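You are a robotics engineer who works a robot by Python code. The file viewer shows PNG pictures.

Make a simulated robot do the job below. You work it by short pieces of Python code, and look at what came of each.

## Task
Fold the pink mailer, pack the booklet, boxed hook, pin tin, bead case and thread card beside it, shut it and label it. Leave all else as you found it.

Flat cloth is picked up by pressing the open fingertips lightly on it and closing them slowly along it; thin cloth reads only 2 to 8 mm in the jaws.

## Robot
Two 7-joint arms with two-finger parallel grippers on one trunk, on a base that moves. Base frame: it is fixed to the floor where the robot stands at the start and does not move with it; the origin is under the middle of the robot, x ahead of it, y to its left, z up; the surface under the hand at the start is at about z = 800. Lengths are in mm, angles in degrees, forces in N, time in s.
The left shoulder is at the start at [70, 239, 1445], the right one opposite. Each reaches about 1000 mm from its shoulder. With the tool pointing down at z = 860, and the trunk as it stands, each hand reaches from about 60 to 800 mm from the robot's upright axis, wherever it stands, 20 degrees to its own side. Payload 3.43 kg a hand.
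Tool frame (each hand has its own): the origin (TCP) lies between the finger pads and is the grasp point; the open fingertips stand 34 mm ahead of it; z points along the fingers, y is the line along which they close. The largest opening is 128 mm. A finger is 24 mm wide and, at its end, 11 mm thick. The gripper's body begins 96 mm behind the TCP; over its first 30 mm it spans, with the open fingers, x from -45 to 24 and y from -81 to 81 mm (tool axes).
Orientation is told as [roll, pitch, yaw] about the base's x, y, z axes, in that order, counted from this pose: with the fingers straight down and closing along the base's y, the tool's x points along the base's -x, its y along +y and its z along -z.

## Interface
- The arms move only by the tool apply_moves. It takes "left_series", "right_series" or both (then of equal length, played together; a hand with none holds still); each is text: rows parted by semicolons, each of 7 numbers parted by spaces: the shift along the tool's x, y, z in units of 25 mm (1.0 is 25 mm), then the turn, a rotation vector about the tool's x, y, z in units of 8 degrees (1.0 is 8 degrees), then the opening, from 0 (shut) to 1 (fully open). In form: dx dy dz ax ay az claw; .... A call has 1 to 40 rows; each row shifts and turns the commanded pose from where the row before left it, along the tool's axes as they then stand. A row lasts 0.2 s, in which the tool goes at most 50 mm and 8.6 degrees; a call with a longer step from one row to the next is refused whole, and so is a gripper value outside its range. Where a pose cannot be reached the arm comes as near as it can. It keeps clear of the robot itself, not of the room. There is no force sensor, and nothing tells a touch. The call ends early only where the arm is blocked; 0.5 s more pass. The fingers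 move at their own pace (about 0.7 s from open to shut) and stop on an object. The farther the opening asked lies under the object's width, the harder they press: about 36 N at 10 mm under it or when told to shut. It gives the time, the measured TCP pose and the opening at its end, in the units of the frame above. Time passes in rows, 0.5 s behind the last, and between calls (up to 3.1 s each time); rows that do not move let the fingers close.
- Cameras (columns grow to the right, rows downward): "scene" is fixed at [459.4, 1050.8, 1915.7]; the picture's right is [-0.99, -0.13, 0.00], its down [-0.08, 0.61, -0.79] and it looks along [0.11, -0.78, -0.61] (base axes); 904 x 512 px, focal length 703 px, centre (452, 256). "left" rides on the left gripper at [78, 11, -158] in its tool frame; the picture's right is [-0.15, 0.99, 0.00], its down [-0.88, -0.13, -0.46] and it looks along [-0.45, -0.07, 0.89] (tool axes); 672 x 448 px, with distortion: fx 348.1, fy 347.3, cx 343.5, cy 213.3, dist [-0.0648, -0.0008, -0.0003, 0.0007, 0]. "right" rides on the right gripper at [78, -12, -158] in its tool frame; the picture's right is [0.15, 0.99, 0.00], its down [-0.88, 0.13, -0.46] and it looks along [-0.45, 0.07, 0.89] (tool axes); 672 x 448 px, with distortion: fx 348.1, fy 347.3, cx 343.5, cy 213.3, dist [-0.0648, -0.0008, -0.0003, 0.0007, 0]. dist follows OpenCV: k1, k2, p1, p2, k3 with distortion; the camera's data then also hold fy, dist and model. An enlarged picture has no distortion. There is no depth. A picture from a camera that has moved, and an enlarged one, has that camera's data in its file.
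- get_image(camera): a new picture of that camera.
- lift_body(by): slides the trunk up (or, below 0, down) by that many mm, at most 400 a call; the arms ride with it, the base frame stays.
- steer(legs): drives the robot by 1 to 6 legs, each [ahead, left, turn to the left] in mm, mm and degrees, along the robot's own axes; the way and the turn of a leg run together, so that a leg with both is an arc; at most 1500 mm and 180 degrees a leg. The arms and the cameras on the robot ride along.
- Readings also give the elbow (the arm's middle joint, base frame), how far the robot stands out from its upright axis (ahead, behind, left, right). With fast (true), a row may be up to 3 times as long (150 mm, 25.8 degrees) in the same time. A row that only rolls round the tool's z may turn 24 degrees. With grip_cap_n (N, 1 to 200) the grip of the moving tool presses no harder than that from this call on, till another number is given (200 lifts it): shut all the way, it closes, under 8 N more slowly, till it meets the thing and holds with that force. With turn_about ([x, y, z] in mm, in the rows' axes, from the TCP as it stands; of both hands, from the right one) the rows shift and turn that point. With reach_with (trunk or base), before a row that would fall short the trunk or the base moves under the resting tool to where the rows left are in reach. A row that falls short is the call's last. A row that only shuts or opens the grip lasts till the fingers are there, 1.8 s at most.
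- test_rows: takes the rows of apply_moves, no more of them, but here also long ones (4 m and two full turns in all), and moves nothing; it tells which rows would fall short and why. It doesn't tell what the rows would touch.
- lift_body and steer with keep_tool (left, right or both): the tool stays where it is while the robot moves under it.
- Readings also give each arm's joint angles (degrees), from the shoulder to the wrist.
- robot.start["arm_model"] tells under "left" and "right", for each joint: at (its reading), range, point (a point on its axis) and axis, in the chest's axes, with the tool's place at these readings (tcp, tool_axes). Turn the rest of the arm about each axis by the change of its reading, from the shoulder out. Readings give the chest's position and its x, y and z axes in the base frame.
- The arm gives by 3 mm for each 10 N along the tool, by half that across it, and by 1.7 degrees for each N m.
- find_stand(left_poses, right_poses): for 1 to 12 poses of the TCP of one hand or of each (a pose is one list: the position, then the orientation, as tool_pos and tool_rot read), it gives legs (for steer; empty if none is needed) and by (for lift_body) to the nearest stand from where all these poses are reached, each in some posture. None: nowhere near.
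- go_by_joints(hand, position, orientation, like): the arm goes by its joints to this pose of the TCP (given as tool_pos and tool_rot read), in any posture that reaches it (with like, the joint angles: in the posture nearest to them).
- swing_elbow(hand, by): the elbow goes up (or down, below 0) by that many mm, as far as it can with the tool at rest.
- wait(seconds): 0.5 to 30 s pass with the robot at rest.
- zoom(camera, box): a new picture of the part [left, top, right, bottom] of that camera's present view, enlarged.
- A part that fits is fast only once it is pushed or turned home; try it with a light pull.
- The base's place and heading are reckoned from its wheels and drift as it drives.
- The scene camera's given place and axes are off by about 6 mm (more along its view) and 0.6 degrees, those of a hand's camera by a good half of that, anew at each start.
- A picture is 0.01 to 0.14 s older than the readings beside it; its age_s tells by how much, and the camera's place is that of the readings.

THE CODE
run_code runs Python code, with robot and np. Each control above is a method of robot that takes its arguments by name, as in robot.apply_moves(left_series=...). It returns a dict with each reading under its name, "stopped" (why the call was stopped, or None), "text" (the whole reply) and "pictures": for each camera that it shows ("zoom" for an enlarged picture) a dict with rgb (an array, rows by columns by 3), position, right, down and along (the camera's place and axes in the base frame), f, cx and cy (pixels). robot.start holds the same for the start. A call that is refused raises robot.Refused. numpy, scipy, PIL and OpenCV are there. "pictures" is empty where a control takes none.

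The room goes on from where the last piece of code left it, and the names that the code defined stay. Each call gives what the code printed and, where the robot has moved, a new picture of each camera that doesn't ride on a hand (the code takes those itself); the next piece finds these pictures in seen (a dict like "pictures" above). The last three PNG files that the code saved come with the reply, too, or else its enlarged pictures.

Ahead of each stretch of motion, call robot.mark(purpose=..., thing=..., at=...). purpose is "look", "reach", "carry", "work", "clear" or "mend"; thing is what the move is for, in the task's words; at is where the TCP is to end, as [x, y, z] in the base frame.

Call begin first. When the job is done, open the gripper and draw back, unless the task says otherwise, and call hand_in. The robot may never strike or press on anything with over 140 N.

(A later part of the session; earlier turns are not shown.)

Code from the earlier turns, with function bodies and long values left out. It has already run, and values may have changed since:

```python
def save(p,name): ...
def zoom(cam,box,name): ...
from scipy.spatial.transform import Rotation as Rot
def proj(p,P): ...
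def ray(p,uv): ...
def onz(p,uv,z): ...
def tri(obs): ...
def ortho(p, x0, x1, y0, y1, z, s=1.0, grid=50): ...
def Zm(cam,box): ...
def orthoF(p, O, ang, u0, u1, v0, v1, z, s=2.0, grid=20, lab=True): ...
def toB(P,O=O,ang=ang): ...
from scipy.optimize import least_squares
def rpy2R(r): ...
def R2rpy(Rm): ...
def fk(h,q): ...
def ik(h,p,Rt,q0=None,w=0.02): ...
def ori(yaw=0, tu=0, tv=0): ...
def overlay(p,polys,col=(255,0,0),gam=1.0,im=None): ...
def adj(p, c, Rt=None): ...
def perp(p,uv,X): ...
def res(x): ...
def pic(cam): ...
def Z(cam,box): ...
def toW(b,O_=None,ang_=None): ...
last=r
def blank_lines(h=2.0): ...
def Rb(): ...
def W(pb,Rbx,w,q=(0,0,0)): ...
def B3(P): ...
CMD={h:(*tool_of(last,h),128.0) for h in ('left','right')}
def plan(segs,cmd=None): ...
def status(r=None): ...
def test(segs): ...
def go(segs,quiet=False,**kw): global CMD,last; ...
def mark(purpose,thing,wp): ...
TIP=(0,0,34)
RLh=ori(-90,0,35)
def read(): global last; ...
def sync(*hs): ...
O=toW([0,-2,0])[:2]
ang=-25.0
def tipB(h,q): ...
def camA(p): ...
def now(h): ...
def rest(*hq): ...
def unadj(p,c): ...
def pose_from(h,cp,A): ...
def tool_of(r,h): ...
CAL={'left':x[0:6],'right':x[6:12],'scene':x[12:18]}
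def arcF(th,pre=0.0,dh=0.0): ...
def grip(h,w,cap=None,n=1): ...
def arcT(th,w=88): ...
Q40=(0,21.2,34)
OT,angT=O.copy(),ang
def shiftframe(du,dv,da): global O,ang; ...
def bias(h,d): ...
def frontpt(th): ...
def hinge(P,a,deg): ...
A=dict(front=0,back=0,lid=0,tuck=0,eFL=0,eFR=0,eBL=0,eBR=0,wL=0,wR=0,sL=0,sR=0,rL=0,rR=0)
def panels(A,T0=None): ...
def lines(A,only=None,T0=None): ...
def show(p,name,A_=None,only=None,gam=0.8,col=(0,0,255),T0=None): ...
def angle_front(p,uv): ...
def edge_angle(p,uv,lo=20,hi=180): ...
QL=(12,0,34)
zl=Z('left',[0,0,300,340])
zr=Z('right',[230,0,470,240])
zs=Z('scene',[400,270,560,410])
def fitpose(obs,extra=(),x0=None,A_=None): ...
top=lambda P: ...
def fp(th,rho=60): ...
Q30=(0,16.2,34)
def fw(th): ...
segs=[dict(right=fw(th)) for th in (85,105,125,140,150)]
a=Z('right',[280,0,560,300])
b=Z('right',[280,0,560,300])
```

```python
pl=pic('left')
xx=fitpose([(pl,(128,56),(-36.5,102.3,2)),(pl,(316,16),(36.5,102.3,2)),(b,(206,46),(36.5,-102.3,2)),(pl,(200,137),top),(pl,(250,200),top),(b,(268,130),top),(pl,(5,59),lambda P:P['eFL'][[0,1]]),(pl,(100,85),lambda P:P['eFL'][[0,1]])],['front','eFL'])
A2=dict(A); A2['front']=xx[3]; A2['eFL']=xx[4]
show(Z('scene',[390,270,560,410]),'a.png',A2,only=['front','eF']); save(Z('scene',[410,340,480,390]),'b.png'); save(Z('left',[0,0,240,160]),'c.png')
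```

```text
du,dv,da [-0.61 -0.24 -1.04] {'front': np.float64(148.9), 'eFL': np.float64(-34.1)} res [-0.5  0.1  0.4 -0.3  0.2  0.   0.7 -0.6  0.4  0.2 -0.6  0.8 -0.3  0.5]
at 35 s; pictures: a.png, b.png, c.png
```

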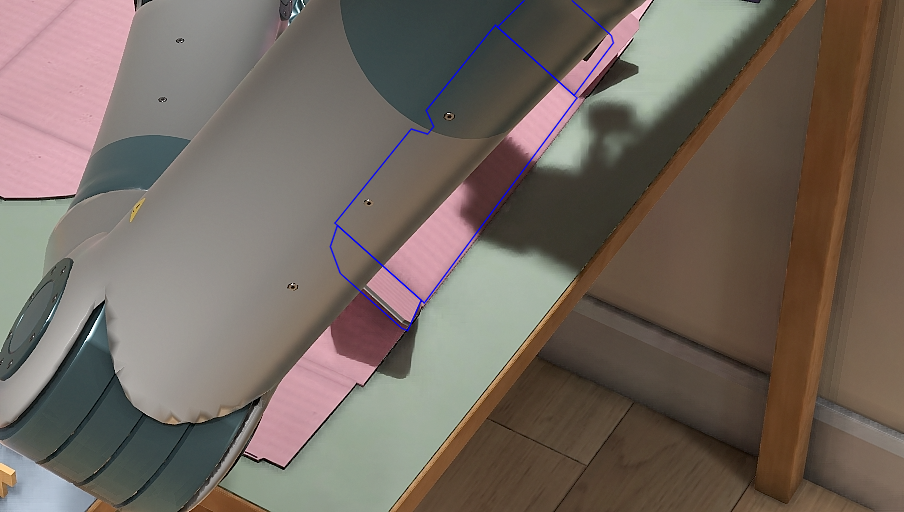

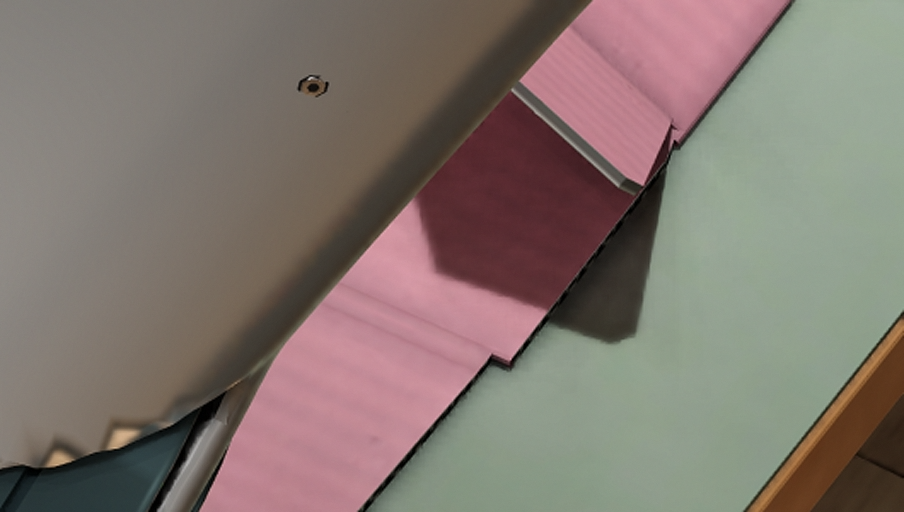

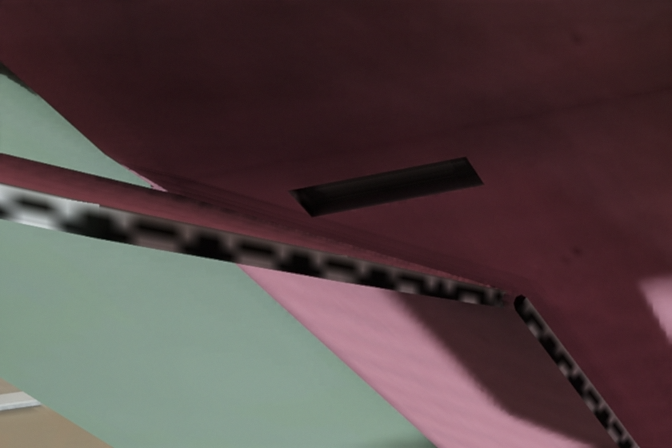

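```python
shiftframe(-0.6,-0.2,-0.9)
segs=[dict(right=fw(th)) for th in (135,112,90,68)]
mark('clear','pink mailer front wall',segs[-1]['right']); r=go(segs)
A['front']=75
zl=Z('left',[0,0,300,340]); save(zl,'a.png')
zr=Z('right',[230,0,470,240]); save(zr,'b.png')
zs=Z('scene',[400,270,560,410]); show(zs,'c.png',only=['front','floor','eF'])
```

```text
t 36.1 4 rows
left tcp [37.2 22.  36.4] err [ 0.8 -1.2  5.2] rot err [-0.4  0.  -0.2] w 16.3 /16 q [26, 26, -69, 97, 52, -53, -32] elb [-114.  454.  292.]
right tcp [-98.6 -22.9  95.4] err [-1.8 -0.9  2. ] rot err [ 0.1 -0.4 -0.4] w 30.0 /30 q [18, 29, -90, 130, -13, -99, -5] elb [-232. -354.  269.]
at 36 s; pictures: scene, a.png, b.png, c.png
```

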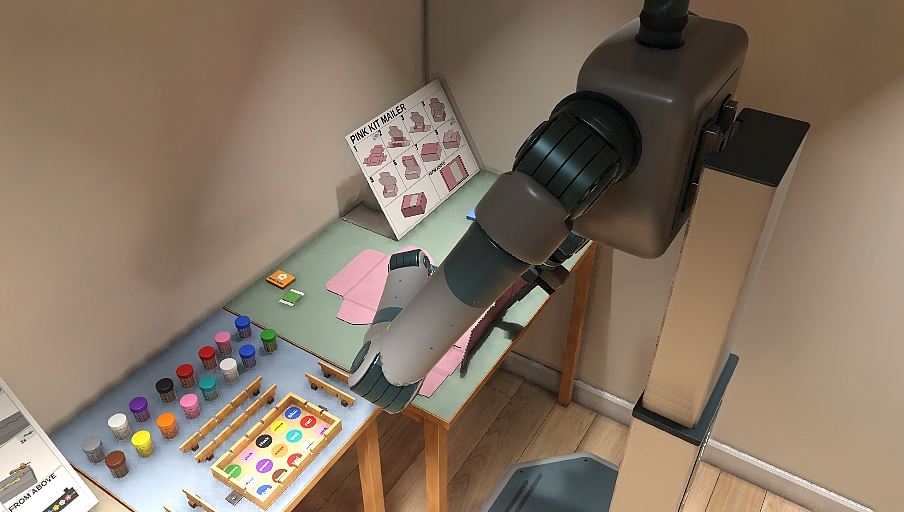

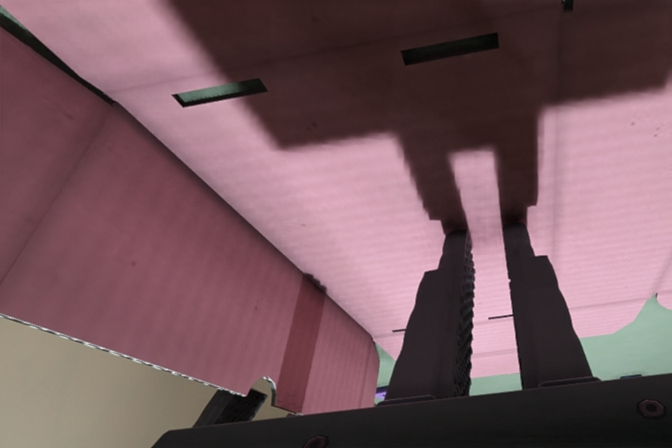

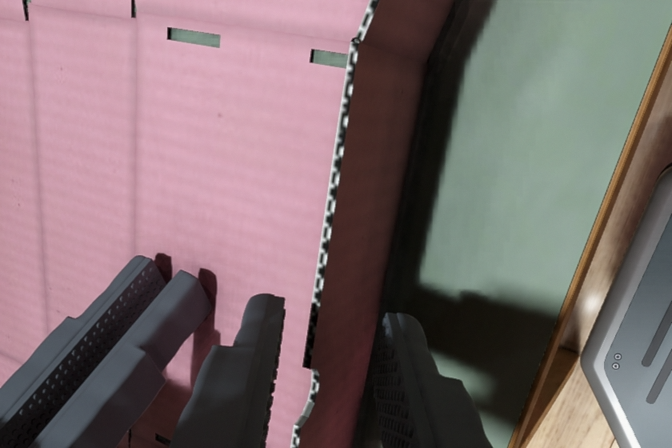

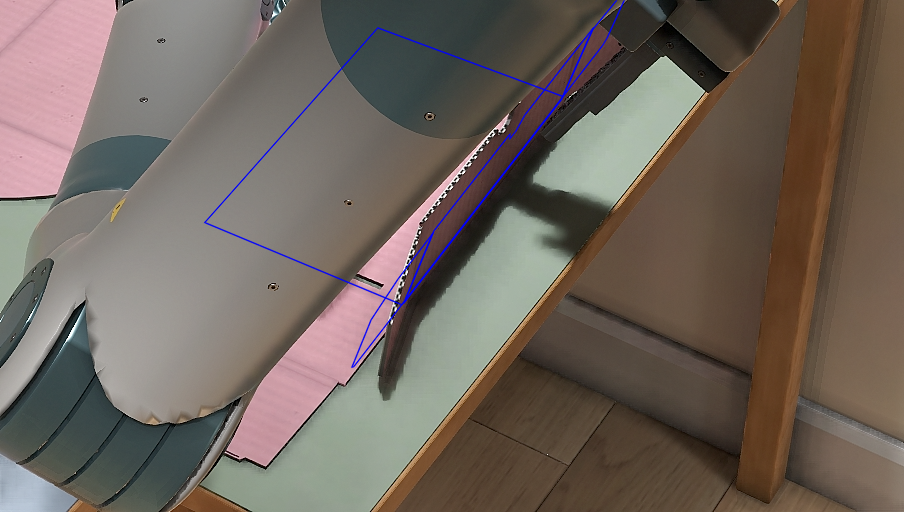

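```python
xx=fitpose([(zl,(220,93),(-36.5,102.3,2)),(zl,(450,48),(36.5,102.3,2)),(zr,(193,38),(36.5,-102.3,2)),(zr,(350,70),top),(zr,(334,190),top),(zr,(318,295),top),(zs,(480,148),top),(zs,(430,212),top),(zs,(405,275),lambda P:P['eFL'][[0,1]]),(zr,(370,8),lambda P:P['eFR'][[0,1]])],['front','eFL','eFR'])
```

```text
du,dv,da [ 0.86 -0.39  0.52] {'front': np.float64(82.1), 'eFL': np.float64(-15.3), 'eFR': np.float64(-18.6)} res [-0.5 -0.1  0.5 -0.7 -0.1  0.2  1.2  0.6  0.7 -0.4 -0.1 -0.5  0.6  0.4
 -0.  -0. ]
at 36 s; pictures: none, as the robot has not moved
```

```python
shiftframe(0.9,-0.4,0.5); A.update(front=82,eFL=-15,eFR=-18)
def chestT():
    return np.array(last['chest position']),Rot.from_euler('z',last['robot x, y, heading'][2],degrees=True).as_matrix()
def ikw(h,wp,q0=None):
    c,Rc=chestT(); q,e,pts=ik(h,Rc.T@(wp[0]-c),Rc.T@wp[1],q0 if q0 is not None else last[h+'_joint angles'])
    return q,e,[B3(c+Rc@p) for p in pts]
def iks(h,wps):
    q=None
    for wp in wps:
        q,e,pts=ikw(h,wp,q); print(h,np.round(q).astype(int).tolist(),'err %.1f'%e,'elb',pts[3].round(),'wrist',pts[5].round())
def Troll(deg,v0): return hinge((0,v0,0),(1,0,0),deg)
def backpinch(th,psi,T0=np.eye(4),r=42,v=88,w=0,flip=1):
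    t=np.radians(th); ps=np.radians(psi); er=np.array([np.cos(t),0,np.sin(t)]); ev=np.array([0,1.,0])
    z=-np.cos(ps)*ev-np.sin(ps)*er; x=flip*(np.cos(ps)*er-np.sin(ps)*ev); Rm=np.stack([x,np.cross(z,x),z],1)
    p=np.array([69.5,0,1])+r*er+v*ev
    return W((T0@np.r_[p,1])[:3],T0[:3,:3]@Rm,w,TIP)
print('box centre in table frame',toB(np.r_[O,0],OT,angT),ang-angT)
for psi0 in (0,15,30):
    print(psi0); iks('left',[backpinch(0,psi0,Troll(12,-259)),backpinch(45,psi0,Troll(12,-259)),backpinch(90,psi0,Troll(12,-259)),backpinch(90,32),backpinch(125,32)])
save(Z('scene',[270,300,420,440]),'a.png'); save(Z('scene',[500,220,600,300]),'b.png')
```

```text
box centre in table frame [-22.11  -3.56] 3.150000000000002
0
left [44, 35, -99, 70, 3, 44, -52] err 0.0 elb [-47. 517. 373.] wrist [111. 344. 129.]
left [39, 39, -88, 79, -10, 39, -87] err 0.0 elb [-73. 541. 368.] wrist [ 99. 338. 158.]
left [31, 41, -77, 86, -24, 36, -122] err 0.0 elb [-111.  557.  351.] wrist [ 69. 336. 170.]
left [47, 41, -101, 89, -33, 18, -108] err 0.0 elb [-49. 551. 400.] wrist [ 69. 317. 186.]
left [19, 43, -74, 97, -51, 5, -138] err 0.0 elb [-177.  571.  327.] wrist [-37. 317. 153.]
15
left [50, 27, -107, 54, -1, 64, -45] err 0.0 elb [ -3. 459. 382.] wrist [181. 335. 127.]
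left [52, 37, -101, 79, -19, 40, -72] err 0.0 elb [-14. 525. 418.] wrist [149. 319. 205.]
left [47, 44, -96, 98, -40, 18, -99] err 0.0 elb [-55. 571. 415.] wrist [ 69. 312. 237.]
left [44, 41, -97, 89, -41, 20, -102] err 0.0 elb [-60. 553. 391.] wrist [ 69. 317. 186.]
left [18, 42, -73, 97, -58, 6, -132] err 0.0 elb [-182.  570.  324.] wrist [-37. 317. 153.]
30
left [51, 12, -115, 23, -3, 91, -43] err 0.1 elb [ 14. 348. 364.] wrist [246. 309. 122.]
left [64, 31, -113, 76, -26, 45, -61] err 0.0 elb [ 38. 487. 464.] wrist [195. 283. 244.]
left [55, 43, -101, 106, -100, 22, -33] err 0.1 elb [-22. 561. 445.] wrist [ 70. 272. 295.]
left [30, 40, -74, 89, -69, 31, -84] err 0.0 elb [-116.  552.  344.] wrist [ 69. 317. 186.]
left [11, 40, -62, 97, -78, 12, -116] err 0.0 elb [-213.  561.  306.] wrist [-37. 317. 153.]
at 36 s; pictures: a.png, b.png
```

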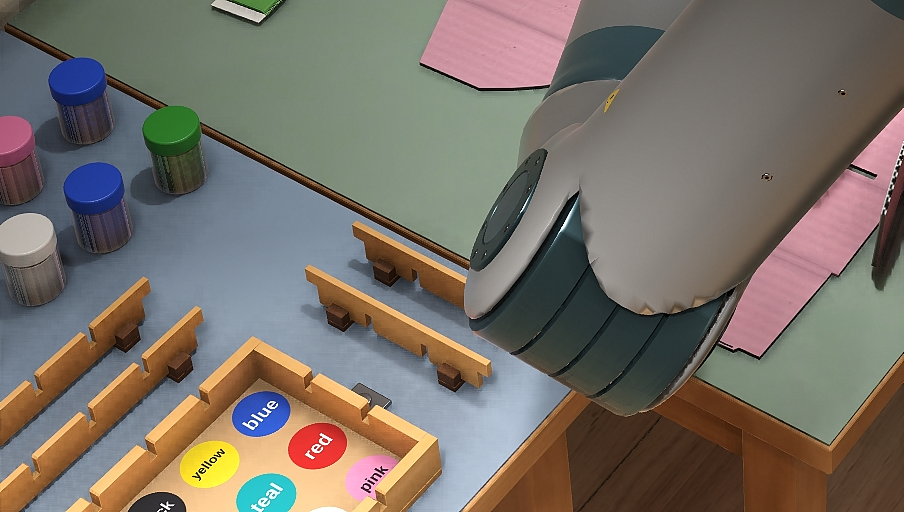

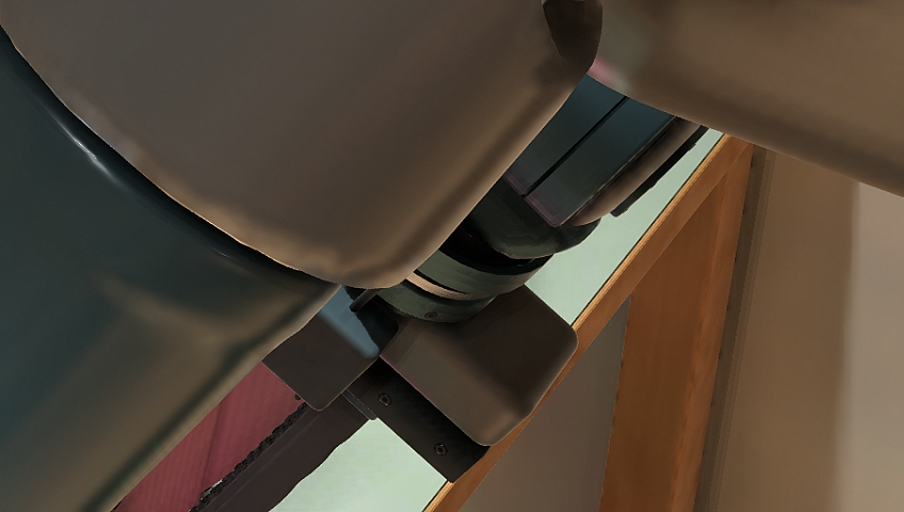

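```python
def frontpinch(th=82,T0=np.eye(4),r=35,v=-26,w=0,side=1,lean=0):
    t=np.radians(th); er=np.array([-np.cos(t),0,np.sin(t)])
    Rm=ori(90*side,-(90-th),0); 
    if lean: Rm=Rot.from_rotvec(np.radians(lean)*np.array([-np.sin(t),0,-np.cos(t)])).as_matrix()@Rm
    p=np.array([-69.5,v,1])+r*er
    return W((T0@np.r_[p,1])[:3],T0[:3,:3]@Rm,w,TIP)
def Tpose(du,dv,dz,roll=0,pitch=0,yaw=0):
    T=np.eye(4); T[:3,:3]=Rot.from_euler('xyz',[roll,pitch,yaw],degrees=True).as_matrix(); T[:3,3]=(du,dv,dz); return T
T1=Tpose(0.6,11.5,77,15,7.5,-3.1)
P1=panels(A,T1); print({k:v[:,2].min().round(1) for k,v in P1.items() if not k.startswith('slot')})
def slerpR(Ra,Rb_,t): return Ra@Rot.from_rotvec(Rot.from_matrix(Ra.T@Rb_).as_rotvec()*t).as_matrix()
pre=backpinch(0,6,T1,r=38,v=200,w=50)
RL0=CMD['left'][1]
l1=(W((45,35,50),RLh,16,QL)[0],slerpR(RL0,pre[1],0.05),20.)
l2=(toW((90,170,160)),slerpR(RL0,pre[1],0.5),40.)
segs=[dict(left=l1,right=frontpinch(76,r=58,w=30),n=2),dict(left=l2,right=frontpinch(82,w=24)),dict(left=pre,right=frontpinch(82,w=0),jump=True)]
test(segs)
iks('left',[l1,l2,pre,backpinch(0,22,T1)])
print(B3(pre[0]))
```

```text
{'floor': np.float64(42.0), 'front': np.float64(59.8), 'back': np.float64(32.4), 'lid': np.float64(17.0), 'tuck': np.float64(11.8), 'eFL': np.float64(116.6), 'eBL': np.float64(87.0), 'wL': np.float64(67.6), 'sL': np.float64(96.5), 'iL': np.float64(117.2), 'eFR': np.float64(47.3), 'eBR': np.float64(18.0), 'wR': np.float64(4.4), 'sR': np.float64(22.2), 'iR': np.float64(4.0)}
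14 rows: left hand would fall short: row 14 (row 14: joint 7 at its end (1 is at the shoulder); short by 12.0 mm and 7.0 degrees; another posture of the arm reaches the last pose; with reach_with the robot looks for a place from which the rows are in reach)
left [29, 30, -67, 104, 54, -54, -33] err 0.0 elb [-104.  489.  310.] wrist [ 44. 187. 273.]
left [17, 43, -43, 103, 93, -50, -109] err 0.0 elb [-175.  582.  337.] wrist [ 82. 368. 288.]
left [14, 19, -2, 74, 90, -97, -169] err 33.8 elb [-173.  440.  256.] wrist [162. 447. 212.]
left [23, 13, -19, 62, 90, -96, -169] err 53.5 elb [-112.  388.  269.] wrist [209. 321. 189.]
[130.76 230.37 123.46]
at 36 s; pictures: scene
```

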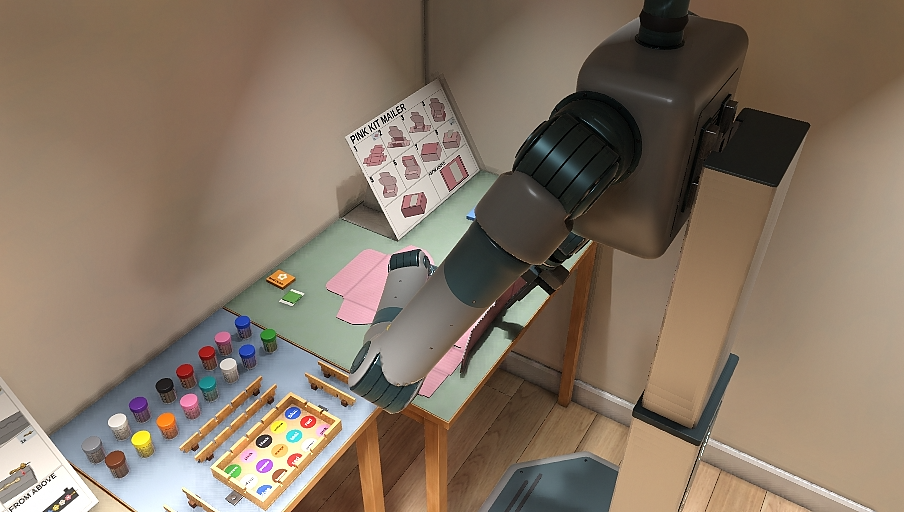

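```python
l2=W((60,60,95),ori(-90,0,48),40,TIP)
qa,_,_=ikw('left',l2)
pre=backpinch(0,6,T1,r=38,v=205,w=50)
qb,e,_=ikw('left',pre,[40,45,-95,85,0,45,-50]); print(qa.round(),qb.round(),e)
c,Rc=chestT()
for t in np.linspace(0,1,6):
    P,Rm,pts=fk('left',qa+(qb-qa)*t); print(B3(c+Rc@(P+34*Rm[:,2])).round(),B3(c+Rc@pts[5]).round(),B3(c+Rc@pts[3]).round())
q=qb
for wp in [backpinch(0,22,T1),backpinch(45,22,T1),backpinch(90,22),backpinch(122,22)]:
    q,e,pts=ikw('left',wp,q); print(q.round(),round(e,1),pts[3].round(),pts[5].round())
segs=[dict(left=W((42,22,30),ori(-90,0,38),25,QL),right=frontpinch(76,r=58,w=30),n=2),dict(left=l2,right=frontpinch(82,w=22),n=2)]
if test(segs):
    mark('reach','pink mailer front wall',frontpinch(82)); r=go(segs)
    r=grip('right',0); status()
    save(pic('right'),'a.png')
```

```text
[ 26.  37. -61. 105.  72. -46. -44.] [  52.   42. -103.   63.   -6.   65.  -35.] 0.008644200233346697
[60. 60. 95.] [ 60. 261. 276.] [-127.  538.  327.]
[171.  82.  77.] [ 81. 277. 241.] [-104.  541.  344.]
[238. 102.  97.] [103. 306. 211.] [-83. 545. 363.]
[247. 115. 124.] [126. 348. 189.] [-64. 549. 383.]
[201. 139. 131.] [151. 399. 179.] [-47. 554. 405.]
[125. 203. 117.] [176. 460. 182.] [-33. 560. 429.]
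[  52.   19. -106.   36.   -9.   83.  -32.] 0.0 [ 15. 401. 378.] [240. 326. 137.]
[  59.   33. -102.   72.  -30.   53.  -55.] 0.0 [ 20. 496. 440.] [210. 301. 239.]
[  29.   39.  -76.   81.  -39.   34. -113.] 0.0 [-116.  544.  338.] [ 69. 338. 144.]
[  12.   38.  -59.   87.  -45.   27. -147.] 0.0 [-206.  547.  298.] [ -6. 338. 122.]
4 rows: every row is in reach
t 37.6 4 rows
left tcp [ 61.4  83.3 119.7] err [ 1.4 -2.   1.9] rot err [-0.2  0.1  0.3] w 39.9 /40 q [26, 38, -63, 106, 71, -45, -43] elb [-121.  539.  332.]
right tcp [-81.2 -27.8  70.7] err [-2.1 -1.8  1.4] rot err [ 0.1 -0.2 -0.3] w 21.8 /22 q [23, 29, -79, 123, 20, -96, -11] elb [-191. -358.  288.]
left tcp [ 61.4  83.5 119.4] err [ 1.4 -1.7  1.6] rot err [-0.2 -0.   0.1] w 39.9 /40 q [26, 38, -63, 106, 71, -45, -43] elb [-121.  539.  332.]
right tcp [-81.  -27.7  70.6] err [-1.9 -1.7  1.3] rot err [ 0.1 -0.2 -0.4] w 2.4 /0 q [23, 29, -79, 123, 20, -96, -11] elb [-190. -355.  290.]
at 38 s; pictures: scene, a.png
```

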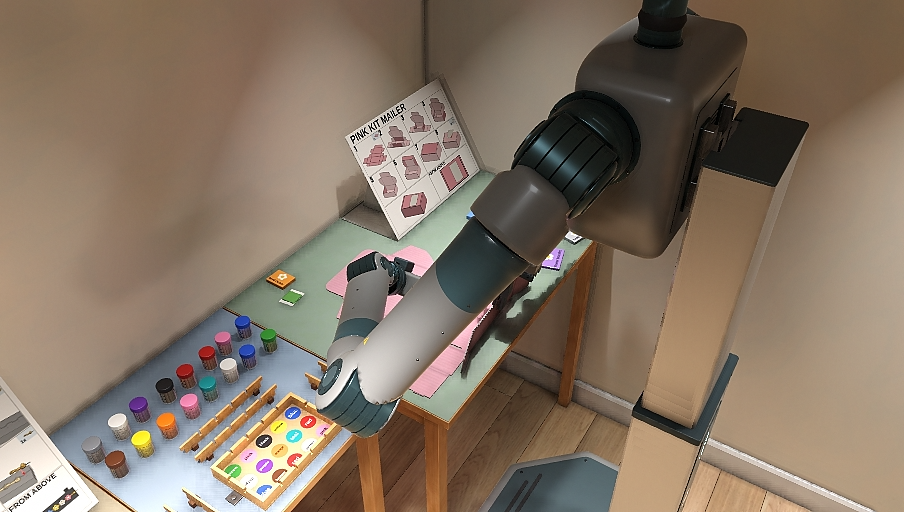

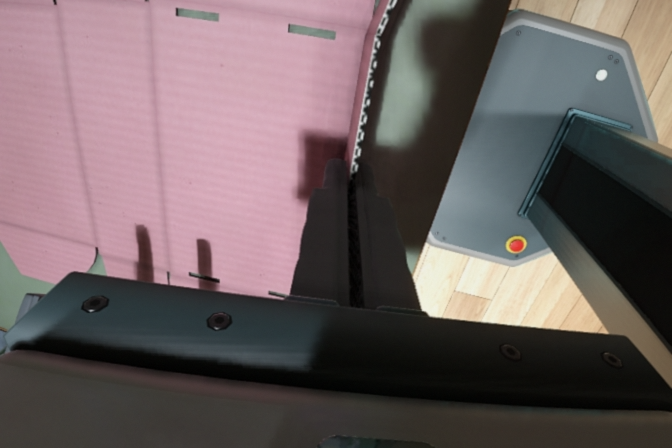

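```python
def gbj(h,wp,like=None):
    global last
    kw={} if like is None else dict(like=[float(v) for v in like])
    r=robot.go_by_joints(hand=h,position=[float(v) for v in wp[0]],orientation=[float(v) for v in R2rpy(wp[1])],**kw); last=r
    CMD[h]=(wp[0],wp[1],CMD[h][2]); print(r['stopped'],r['time_s']); status(); return r
mark('reach','pink mailer back wall',pre); r=gbj('left',pre,qb)
Tm=Tpose(0.3,6,34,6.5,3.2,-1.5)
segs=[dict(right=frontpinch(82,Tm),left=pre,n=2),dict(right=frontpinch(82,T1),n=3)]
if test(segs):
    mark('carry','pink mailer',segs[-1]['right']); r=go(segs)
show(pic('left'),'a.png',T0=T1); show(pic('right'),'b.png',T0=T1)
```

```text
None 42.5
left tcp [132.7 234.9 125.3] err [ 1.5 -0.3  0.6] rot err [-0.1 -0.   0. ] w 39.9 /40 q [53, 43, -106, 65, -4, 64, -37] elb [-23. 561. 436.]
right tcp [-81.2 -27.4  70.6] err [-2.1 -1.4  1.3] rot err [ 0.1 -0.2 -0.3] w 2.4 /0 q [23, 29, -79, 123, 20, -96, -11] elb [-195. -360.  289.]
5 rows: every row is in reach
t 44.7 5 rows
left tcp [132.4 235.  125.2] err [ 1.3 -0.1  0.5] rot err [-0.1  0.1  0. ] w 49.9 /50 q [53, 43, -106, 65, -4, 64, -37] elb [-27. 560. 437.]
right tcp [-73.3 -27.  146.1] err [-1.1  0.7 -0.9] rot err [-0.5 -0.2 -0.1] w 2.4 /0 q [24, 35, -68, 132, 39, -90, -10] elb [-192. -398.  316.]
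at 45 s; pictures: scene, a.png, b.png
```

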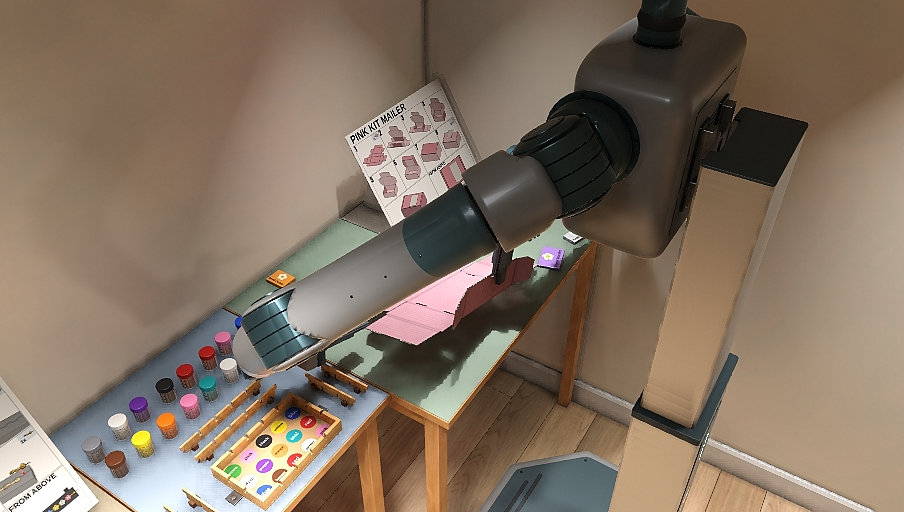

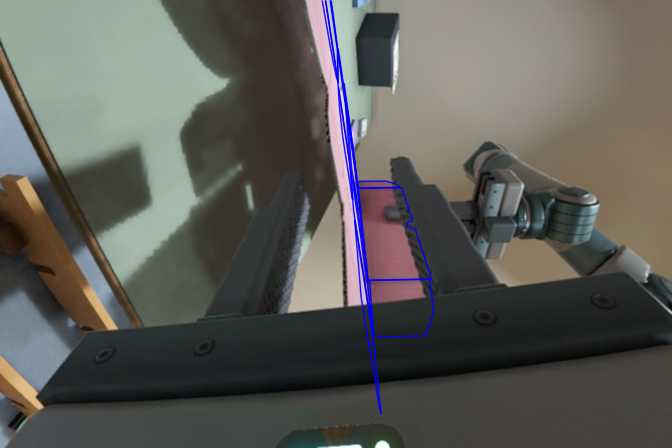

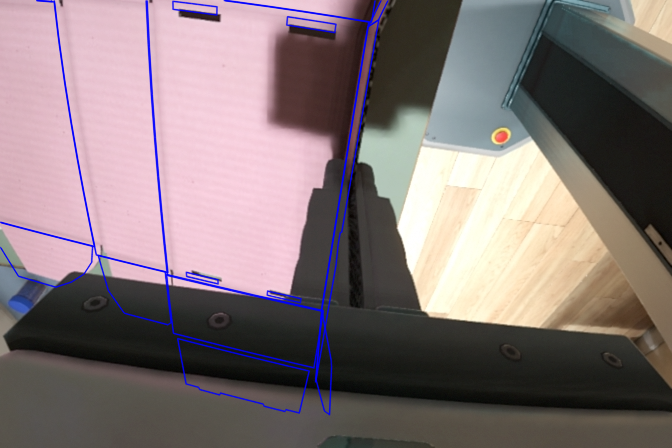

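```python
zr=Z('right',[50,0,390,320]); save(zr,'a.png')
zl=Z('left',[260,20,440,320]); save(zl,'b.png')
zs=Z('scene',[350,240,550,370]); save(zs,'c.png')
```

```text
at 45 s; pictures: a.png, b.png, c.png
```

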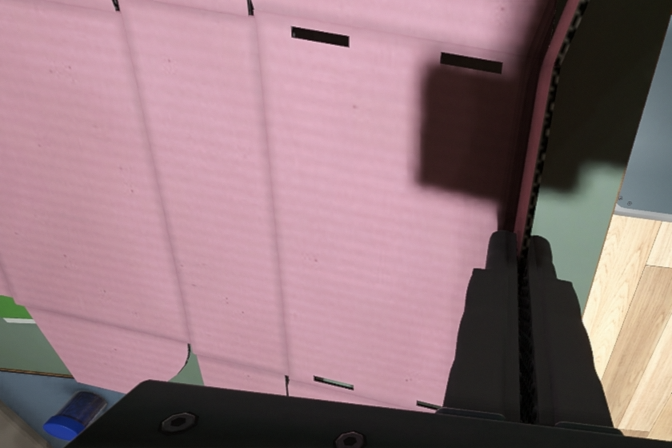

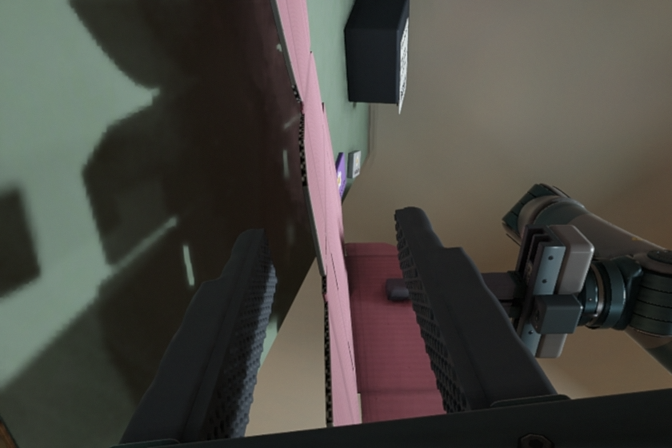

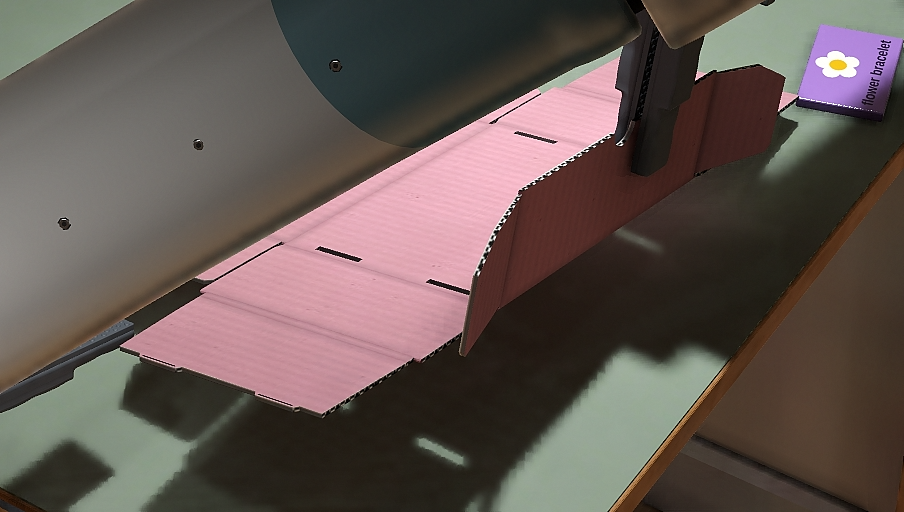

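```python
SCOFF=Rot.from_euler('z',angT,degrees=True).as_matrix()@np.array([2.5,1,0])
_adj=adj
def pic(cam):
    p=adj(robot.get_image(camera=cam)['pictures'][cam],CAL[cam])
    if cam=='scene': p['position']=p['position']+SCOFF
    return p
def Z(cam,box):
    p=adj(Zm(cam,box),CAL[cam])
    if cam=='scene': p['position']=p['position']+SCOFF
    return p
zs['position']=zs['position']+SCOFF
def fit6(obs,t0,extra=()):
    def f(x):
        Ai=dict(A); Ai.update({k:x[6+i] for i,k in enumerate(extra)}); T=Tpose(*x[:6]); P=panels(Ai,T); r=[]
        for p,uv,fn in obs:
            g=np.array(fn(P),float) if callable(fn) else (T@np.r_[fn,1])[:3]; o,d=ray(p,uv)
            if g.ndim==1: r+=list(np.cross(toW(g)-o,d))
            else:
                a=toW(g[0]); b=toW(g[1]); n=np.cross(d,b-a); r.append((a-o)@n/np.linalg.norm(n))
        return np.r_[r,0.02*(x-x0)]
    x0=np.r_[t0,[A[k] for k in extra]]; s=least_squares(f,x0)
    print('pose',s.x[:6].round(1),{k:round(float(s.x[6+i]),1) for i,k in enumerate(extra)},'res',s.fun[:-len(x0)].round(1)); return s.x
xx=fit6([(zr,(320,37),(36.5,-102.3,2)),(zr,(471,63),(-36.5,-102.3,2)),(zr,(334,383),(36.5,102.3,2)),(zr,(252,15),(72,-106,2)),(zr,(287,377),(72,106,2)),
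 (zs,(339,255),(36.5,102.3,2)),(zs,(535,137),(36.5,-102.3,2)),(zs,(283,243),(72,106,2)),(zs,(121,348),lambda P:P['iL'][10]),(zs,(325,413),lambda P:P['iL'][1]),
 (zl,(325,277),lambda P:P['eBL'][2]),(zl,(328,410),lambda P:P['eBL'][[2,3]]),(zl,(302,150),lambda P:P['wL'][[4,5]])],[0.6,11.5,77,15,7.5,-3.1],['back','eBL','sL','wL'])
t2=xx[:6].copy(); T2=Tpose(*t2); A2=dict(A); A2.update(back=xx[6],eBL=xx[7],sL=xx[8],wL=xx[9])
show(zl,'a.png',A2,T0=T2,only=['eBL','wL','back','sL']); show(zs,'b.png',A2,T0=T2)
g=backpinch(xx[6],22,T2); print(B3(g[0]),[B3(g[0]+g[1]@np.array([x,y,z])).round() for x,y,z in [(24,-81,-96),(24,-81,-126),(24,-75,-170),(0,0,-236)]])
```

```text
pose [-4.1 19.1 77.5 14.2  9.7 -0.6] {'back': 10.1, 'eBL': -0.0, 'sL': 2.9, 'wL': -8.1} res [ -3.    2.5  -1.3  -1.5   0.9  -0.1  -5.9  -0.4  -6.8  -3.4   4.5  -2.1
  -5.2  -0.2  -6.5  -3.   -2.4   2.    0.4   1.3  -1.5  -3.7  -2.    1.3
  -0.7  -3.6   3.4   2.2  -4.9   5.2   3.3   6.6 -28.6  -0.    0. ]
[125.41 130.92  95.74] [array([189., 225.,  37.]), array([202., 251.,  43.]), array([220., 288.,  59.]), array([225., 338., 149.])]
at 45 s; pictures: a.png, b.png
```

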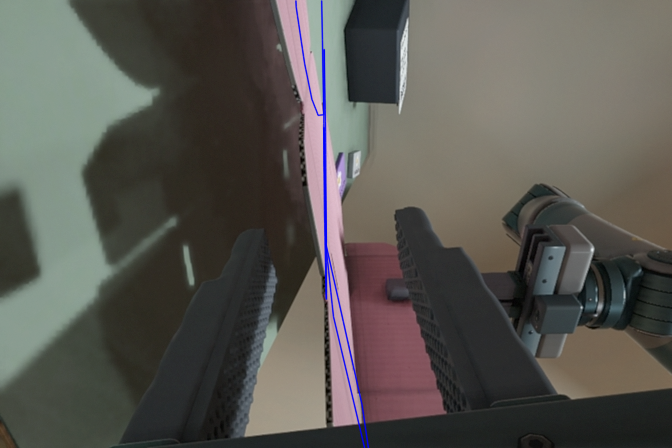

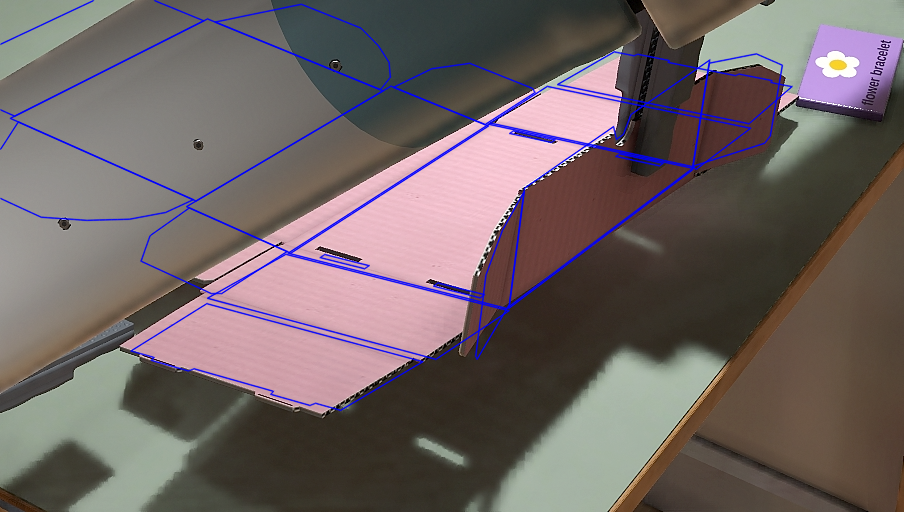

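```python
xx=fit6([(zr,(320,37),(36.5,-102.3,2)),(zr,(471,63),(-36.5,-102.3,2)),(zr,(334,383),(36.5,102.3,2)),(zr,(252,15),(72,-106,2)),(zr,(287,377),(72,106,2)),
 (zs,(339,255),(36.5,102.3,2)),(zs,(535,137),(36.5,-102.3,2)),(zs,(283,243),(72,106,2)),(zs,(121,348),lambda P:P['iL'][10]),(zs,(325,413),lambda P:P['iL'][1]),
 (zl,(320,268),lambda P:P['eBL'][[2,3]]),(zl,(311,210),lambda P:P['eBL'][[2,3]]),(zl,(328,410),lambda P:P['iL'][[10,11]])],[0.6,11.5,77,15,7.5,-3.1],['back','sL'])
t2=xx[:6].copy(); T2=Tpose(*t2); A2=dict(A); A2.update(back=xx[6],sL=xx[7])
show(zl,'a.png',A2,T0=T2,only=['eBL','wL','back','sL','iL']); show(zs,'b.png',A2,T0=T2)
g=backpinch(xx[6],22,T2); print(B3(g[0]),[B3(g[0]+g[1]@np.array([x,y,z])).round() for x,y,z in [(24,-81,-96),(24,-81,-126),(24,-75,-170),(0,0,-236)]])
```

```text
pose [-1.1 15.8 74.5 14.6 10.  -2.3] {'back': 2.7, 'sL': 0.3} res [ 0.4 -0.6  0.2  0.7 -0.5  0.  -0.8  0.3 -0.6  0.4  0.6  0.2  0.3  0.
  0.4 -0.4 -0.1  0.  -0.2 -0.1  0.1 -0.5 -0.  -0.1 -1.  -0.1 -0.2  0.1
  0.5 -0.5 -0.4  0.1  0.8]
[131.52 125.29  86.18] [array([187., 220.,  21.]), array([200., 247.,  26.]), array([221., 283.,  40.]), array([237., 332., 129.])]
at 45 s; pictures: a.png, b.png
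```

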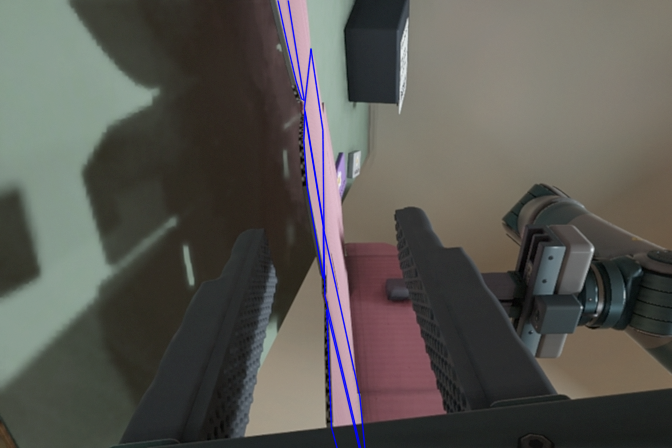

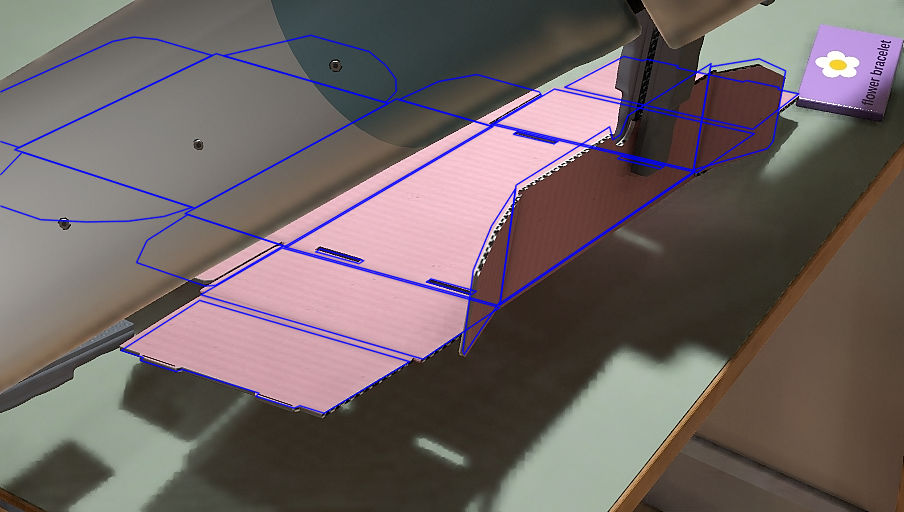

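```python
th0=2.7
segs=[dict(left=backpinch(th0,12,T2,r=48,v=165,w=44)),dict(left=backpinch(th0,22,T2,r=42,v=88,w=26),v=30)]
if test(segs+[dict(left=backpinch(t,22,T2)) for t in (th0,20,45)]):
    mark('reach','pink mailer back wall',segs[-1]['left']); r=go(segs)
    a=pic('left'); save(a,'a.png')
    r=grip('left',0); status()
    if 0.8<r['left_gripper_width']<5:
        segs=[dict(left=backpinch(t,22,T2),a=6) for t in (12,25,45)]
        mark('work','pink mailer back wall',segs[-1]['left']); r=go(segs)
        A2['back']=45
    show(pic('left'),'b.png',A2,T0=T2); show(pic('right'),'c.png',A2,T0=T2)
```

```text
12 rows: every row is in reach
t 46.0 4 rows
left tcp [131.1 122.6  87.2] err [-0.4 -2.7  1.1] rot err [0.1 0.1 0. ] w 26.1 /26 q [51, 20, -107, 38, -8, 82, -34] elb [ 16. 408. 377.]
right tcp [-72.8 -28.5 145.3] err [-0.6 -0.8 -1.7] rot err [-0.2  0.1 -0.2] w 2.4 /0 q [24, 36, -67, 132, 40, -90, -10] elb [-192. -401.  318.]
left tcp [131.1 122.6  86.4] err [-0.4 -2.7  0.3] rot err [-0.   0.3  0.1] w 2.2 /0 q [51, 20, -107, 38, -8, 82, -34] elb [ 18. 408. 378.]
right tcp [-73.  -28.4 145.2] err [-0.8 -0.8 -1.8] rot err [-0.2  0.1 -0. ] w 2.4 /0 q [24, 36, -67, 132, 40, -90, -10] elb [-192. -401.  318.]
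t 49.3 9 rows
left tcp [120.8 116.2 123.7] err [-0.6 -0.4  0.4] rot err [-0.1  0.6  0.1] w 2.6 /0 q [60, 33, -107, 71, -24, 53, -57] elb [ 27. 495. 445.]
right tcp [-72.2 -27.2 145.9] err [ 0.   0.5 -1.1] rot err [-0.4 -0.1  0. ] w 2.4 /0 q [25, 35, -67, 132, 39, -90, -10] elb [-192. -399.  318.]
at 49 s; pictures: scene, a.png, b.png, c.png
```

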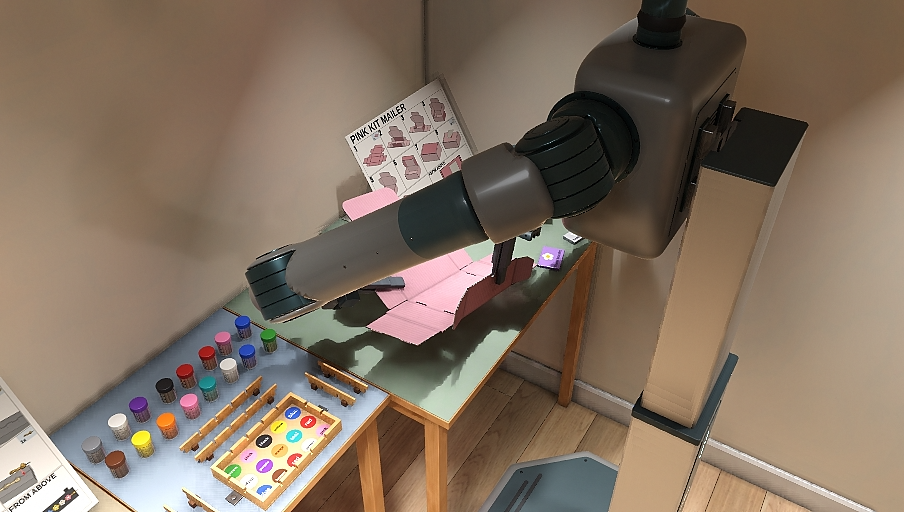

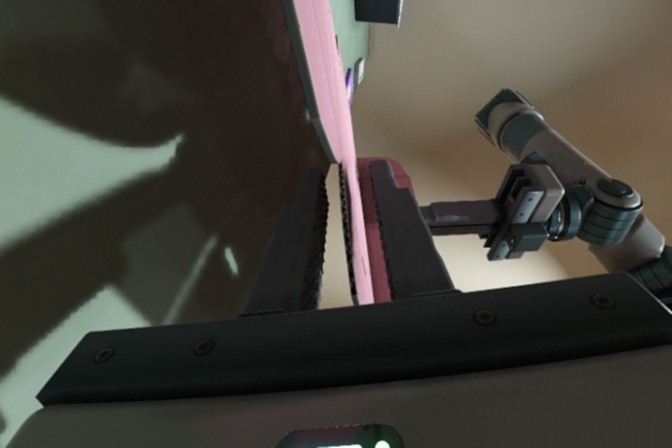

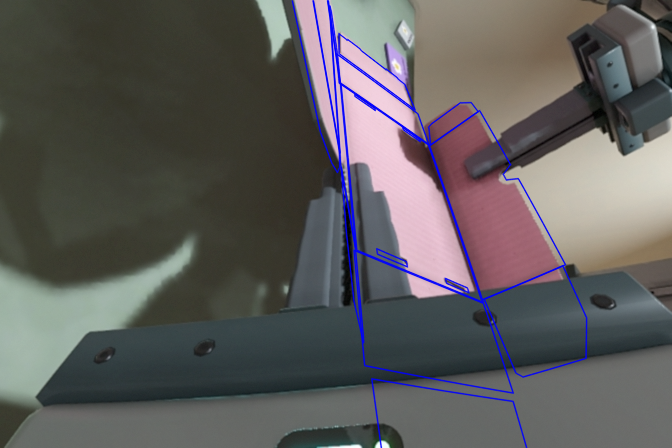

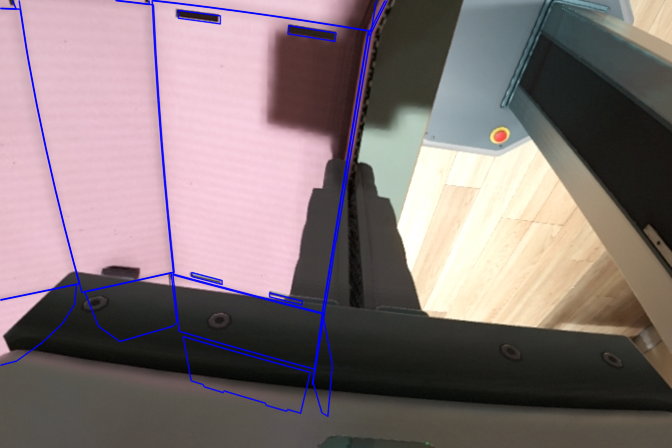

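```python
def toT(wp):
    T=np.eye(4); T[:3,:3]=Rb().T@wp[1]; T[:3,3]=B3(wp[0]); return T
def fromT(T,w): return W(T[:3,3],T[:3,:3],w)
GR=np.linalg.inv(T2)@toT(CMD['right'])
t3=np.array([0,12,0.5,0,0,-3.1]); segs=[]
for f,th in ((0.15,60),(0.4,74),(0.7,86),(0.93,92),(1,94)):
    T=Tpose(*(t2+(t3-t2)*f)); segs.append(dict(left=backpinch(th,22,T),right=fromT(T@hinge((-69.5,0,1),(0,1,0),4*f)@GR,0),a=7))
if test(segs):
    mark('work','pink mailer back wall',segs[-1]['left']); r=go(segs)
    shiftframe(0,12,-3.1); A.update(back=94,front=83.5)
    show(pic('left'),'b.png'); show(pic('right'),'c.png')
```

```text
12 rows: every row is in reach
t 52.2 12 rows
left tcp [ 72.1 127.9  57.3] err [0.  0.1 1.2] rot err [-0.2  0.5  0.1] w 2.3 /0 q [32, 40, -80, 80, -34, 36, -121] elb [-105.  549.  350.]
right tcp [-78.6 -14.9  70.9] err [-1.2 -1.1  0.6] rot err [-0.2 -0.1  0.3] w 2.4 /0 q [23, 27, -78, 122, 22, -98, -9] elb [-187. -344.  281.]
at 52 s; pictures: scene, b.png, c.png
```

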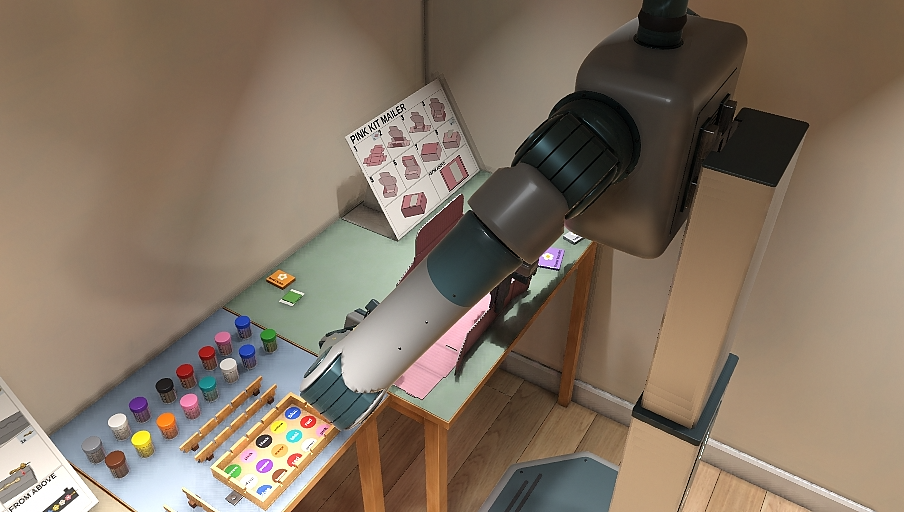

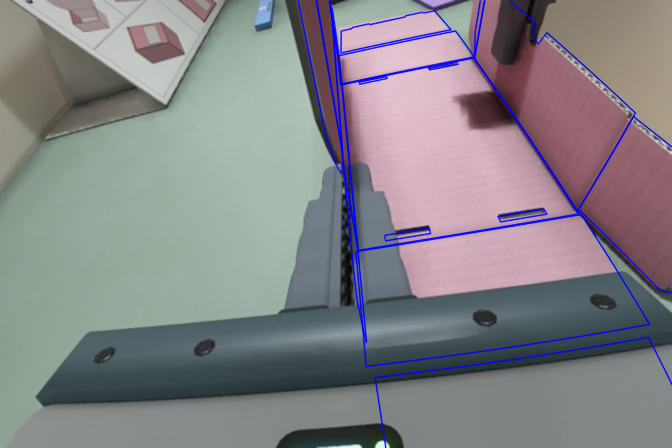

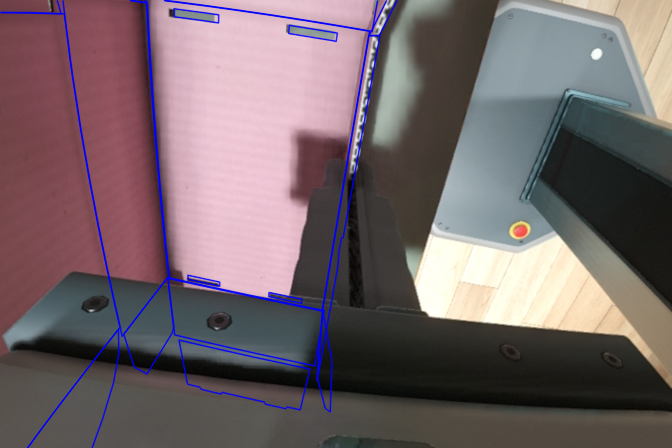

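```python
def wallT(name,A_=None):
    A_=A if A_ is None else A_
    return hinge((-69.5,0,1),(0,1,0),A_['front']-90) if name=='front' else hinge((69.5,0,1),(0,-1,0),A_['back']-90)
def earF(s,ufar,v,w,h=24,th=83):
    """front-ear pose: far pad face at ufar (from the wall plane, + inward), finger centre at v; s=+1 left, -1 right"""
    T=hinge((-69.5,0,1),(0,1,0),th-90); Rm=T[:3,:3]@ori(-90*s,0,0)
    return W((T@np.array([-69.5+ufar-w/2,v,h,1]))[:3],Rm,w,TIP)
def bp(th,dz=-0.8): return backpinch(th,22,Tpose(0,0,dz))
segs=[dict(right=(CMD['right'][0],CMD['right'][1],18.),jump=True),
      dict(right=earF(-1,8,-30,18,h=82),left=bp(95)),
      dict(right=earF(-1,-34,-150,8,h=84),left=bp(102)),
      dict(right=earF(-1,-38,-150,8,h=24),left=bp(113)),dict(left=bp(124))]
if test(segs):
    mark('work','pink mailer back wall',segs[-1]['left']); r=go(segs)
    A['back']=124; show(pic('left'),'a.png'); show(pic('right'),'b.png')
    r=robot.wait(seconds=4); last=r; status()
```

```text
10 rows: every row is in reach
t 55.5 10 rows
left tcp [ 37.9 118.6  44.6] err [-1. -1. -1.] rot err [-0.1  0.2 -0.1] w 2.3 /0 q [15, 39, -62, 85, -39, 30, -154] elb [-217.  529.  309.]
right tcp [-119.7 -153.2   51.4] err [-1.6 -3.2 -1.1] rot err [-0.2 -0.3 -0.1] w 8.0 /8 q [17, 45, -78, 128, 18, -86, -11] elb [-232. -477.  331.]
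left tcp [ 37.9 118.6  44.6] err [-1. -1. -1.] rot err [-0.1  0.2 -0.1] w 2.3 /0 q [15, 39, -63, 85, -39, 30, -154] elb [-217.  529.  309.]
right tcp [-119.  -151.5   51.6] err [-0.8 -1.5 -0.9] rot err [-0.2 -0.3 -0.1] w 8.0 /8 q [17, 45, -78, 128, 18, -86, -11] elb [-232. -474.  332.]
at 60 s; pictures: scene, a.png, b.png
```

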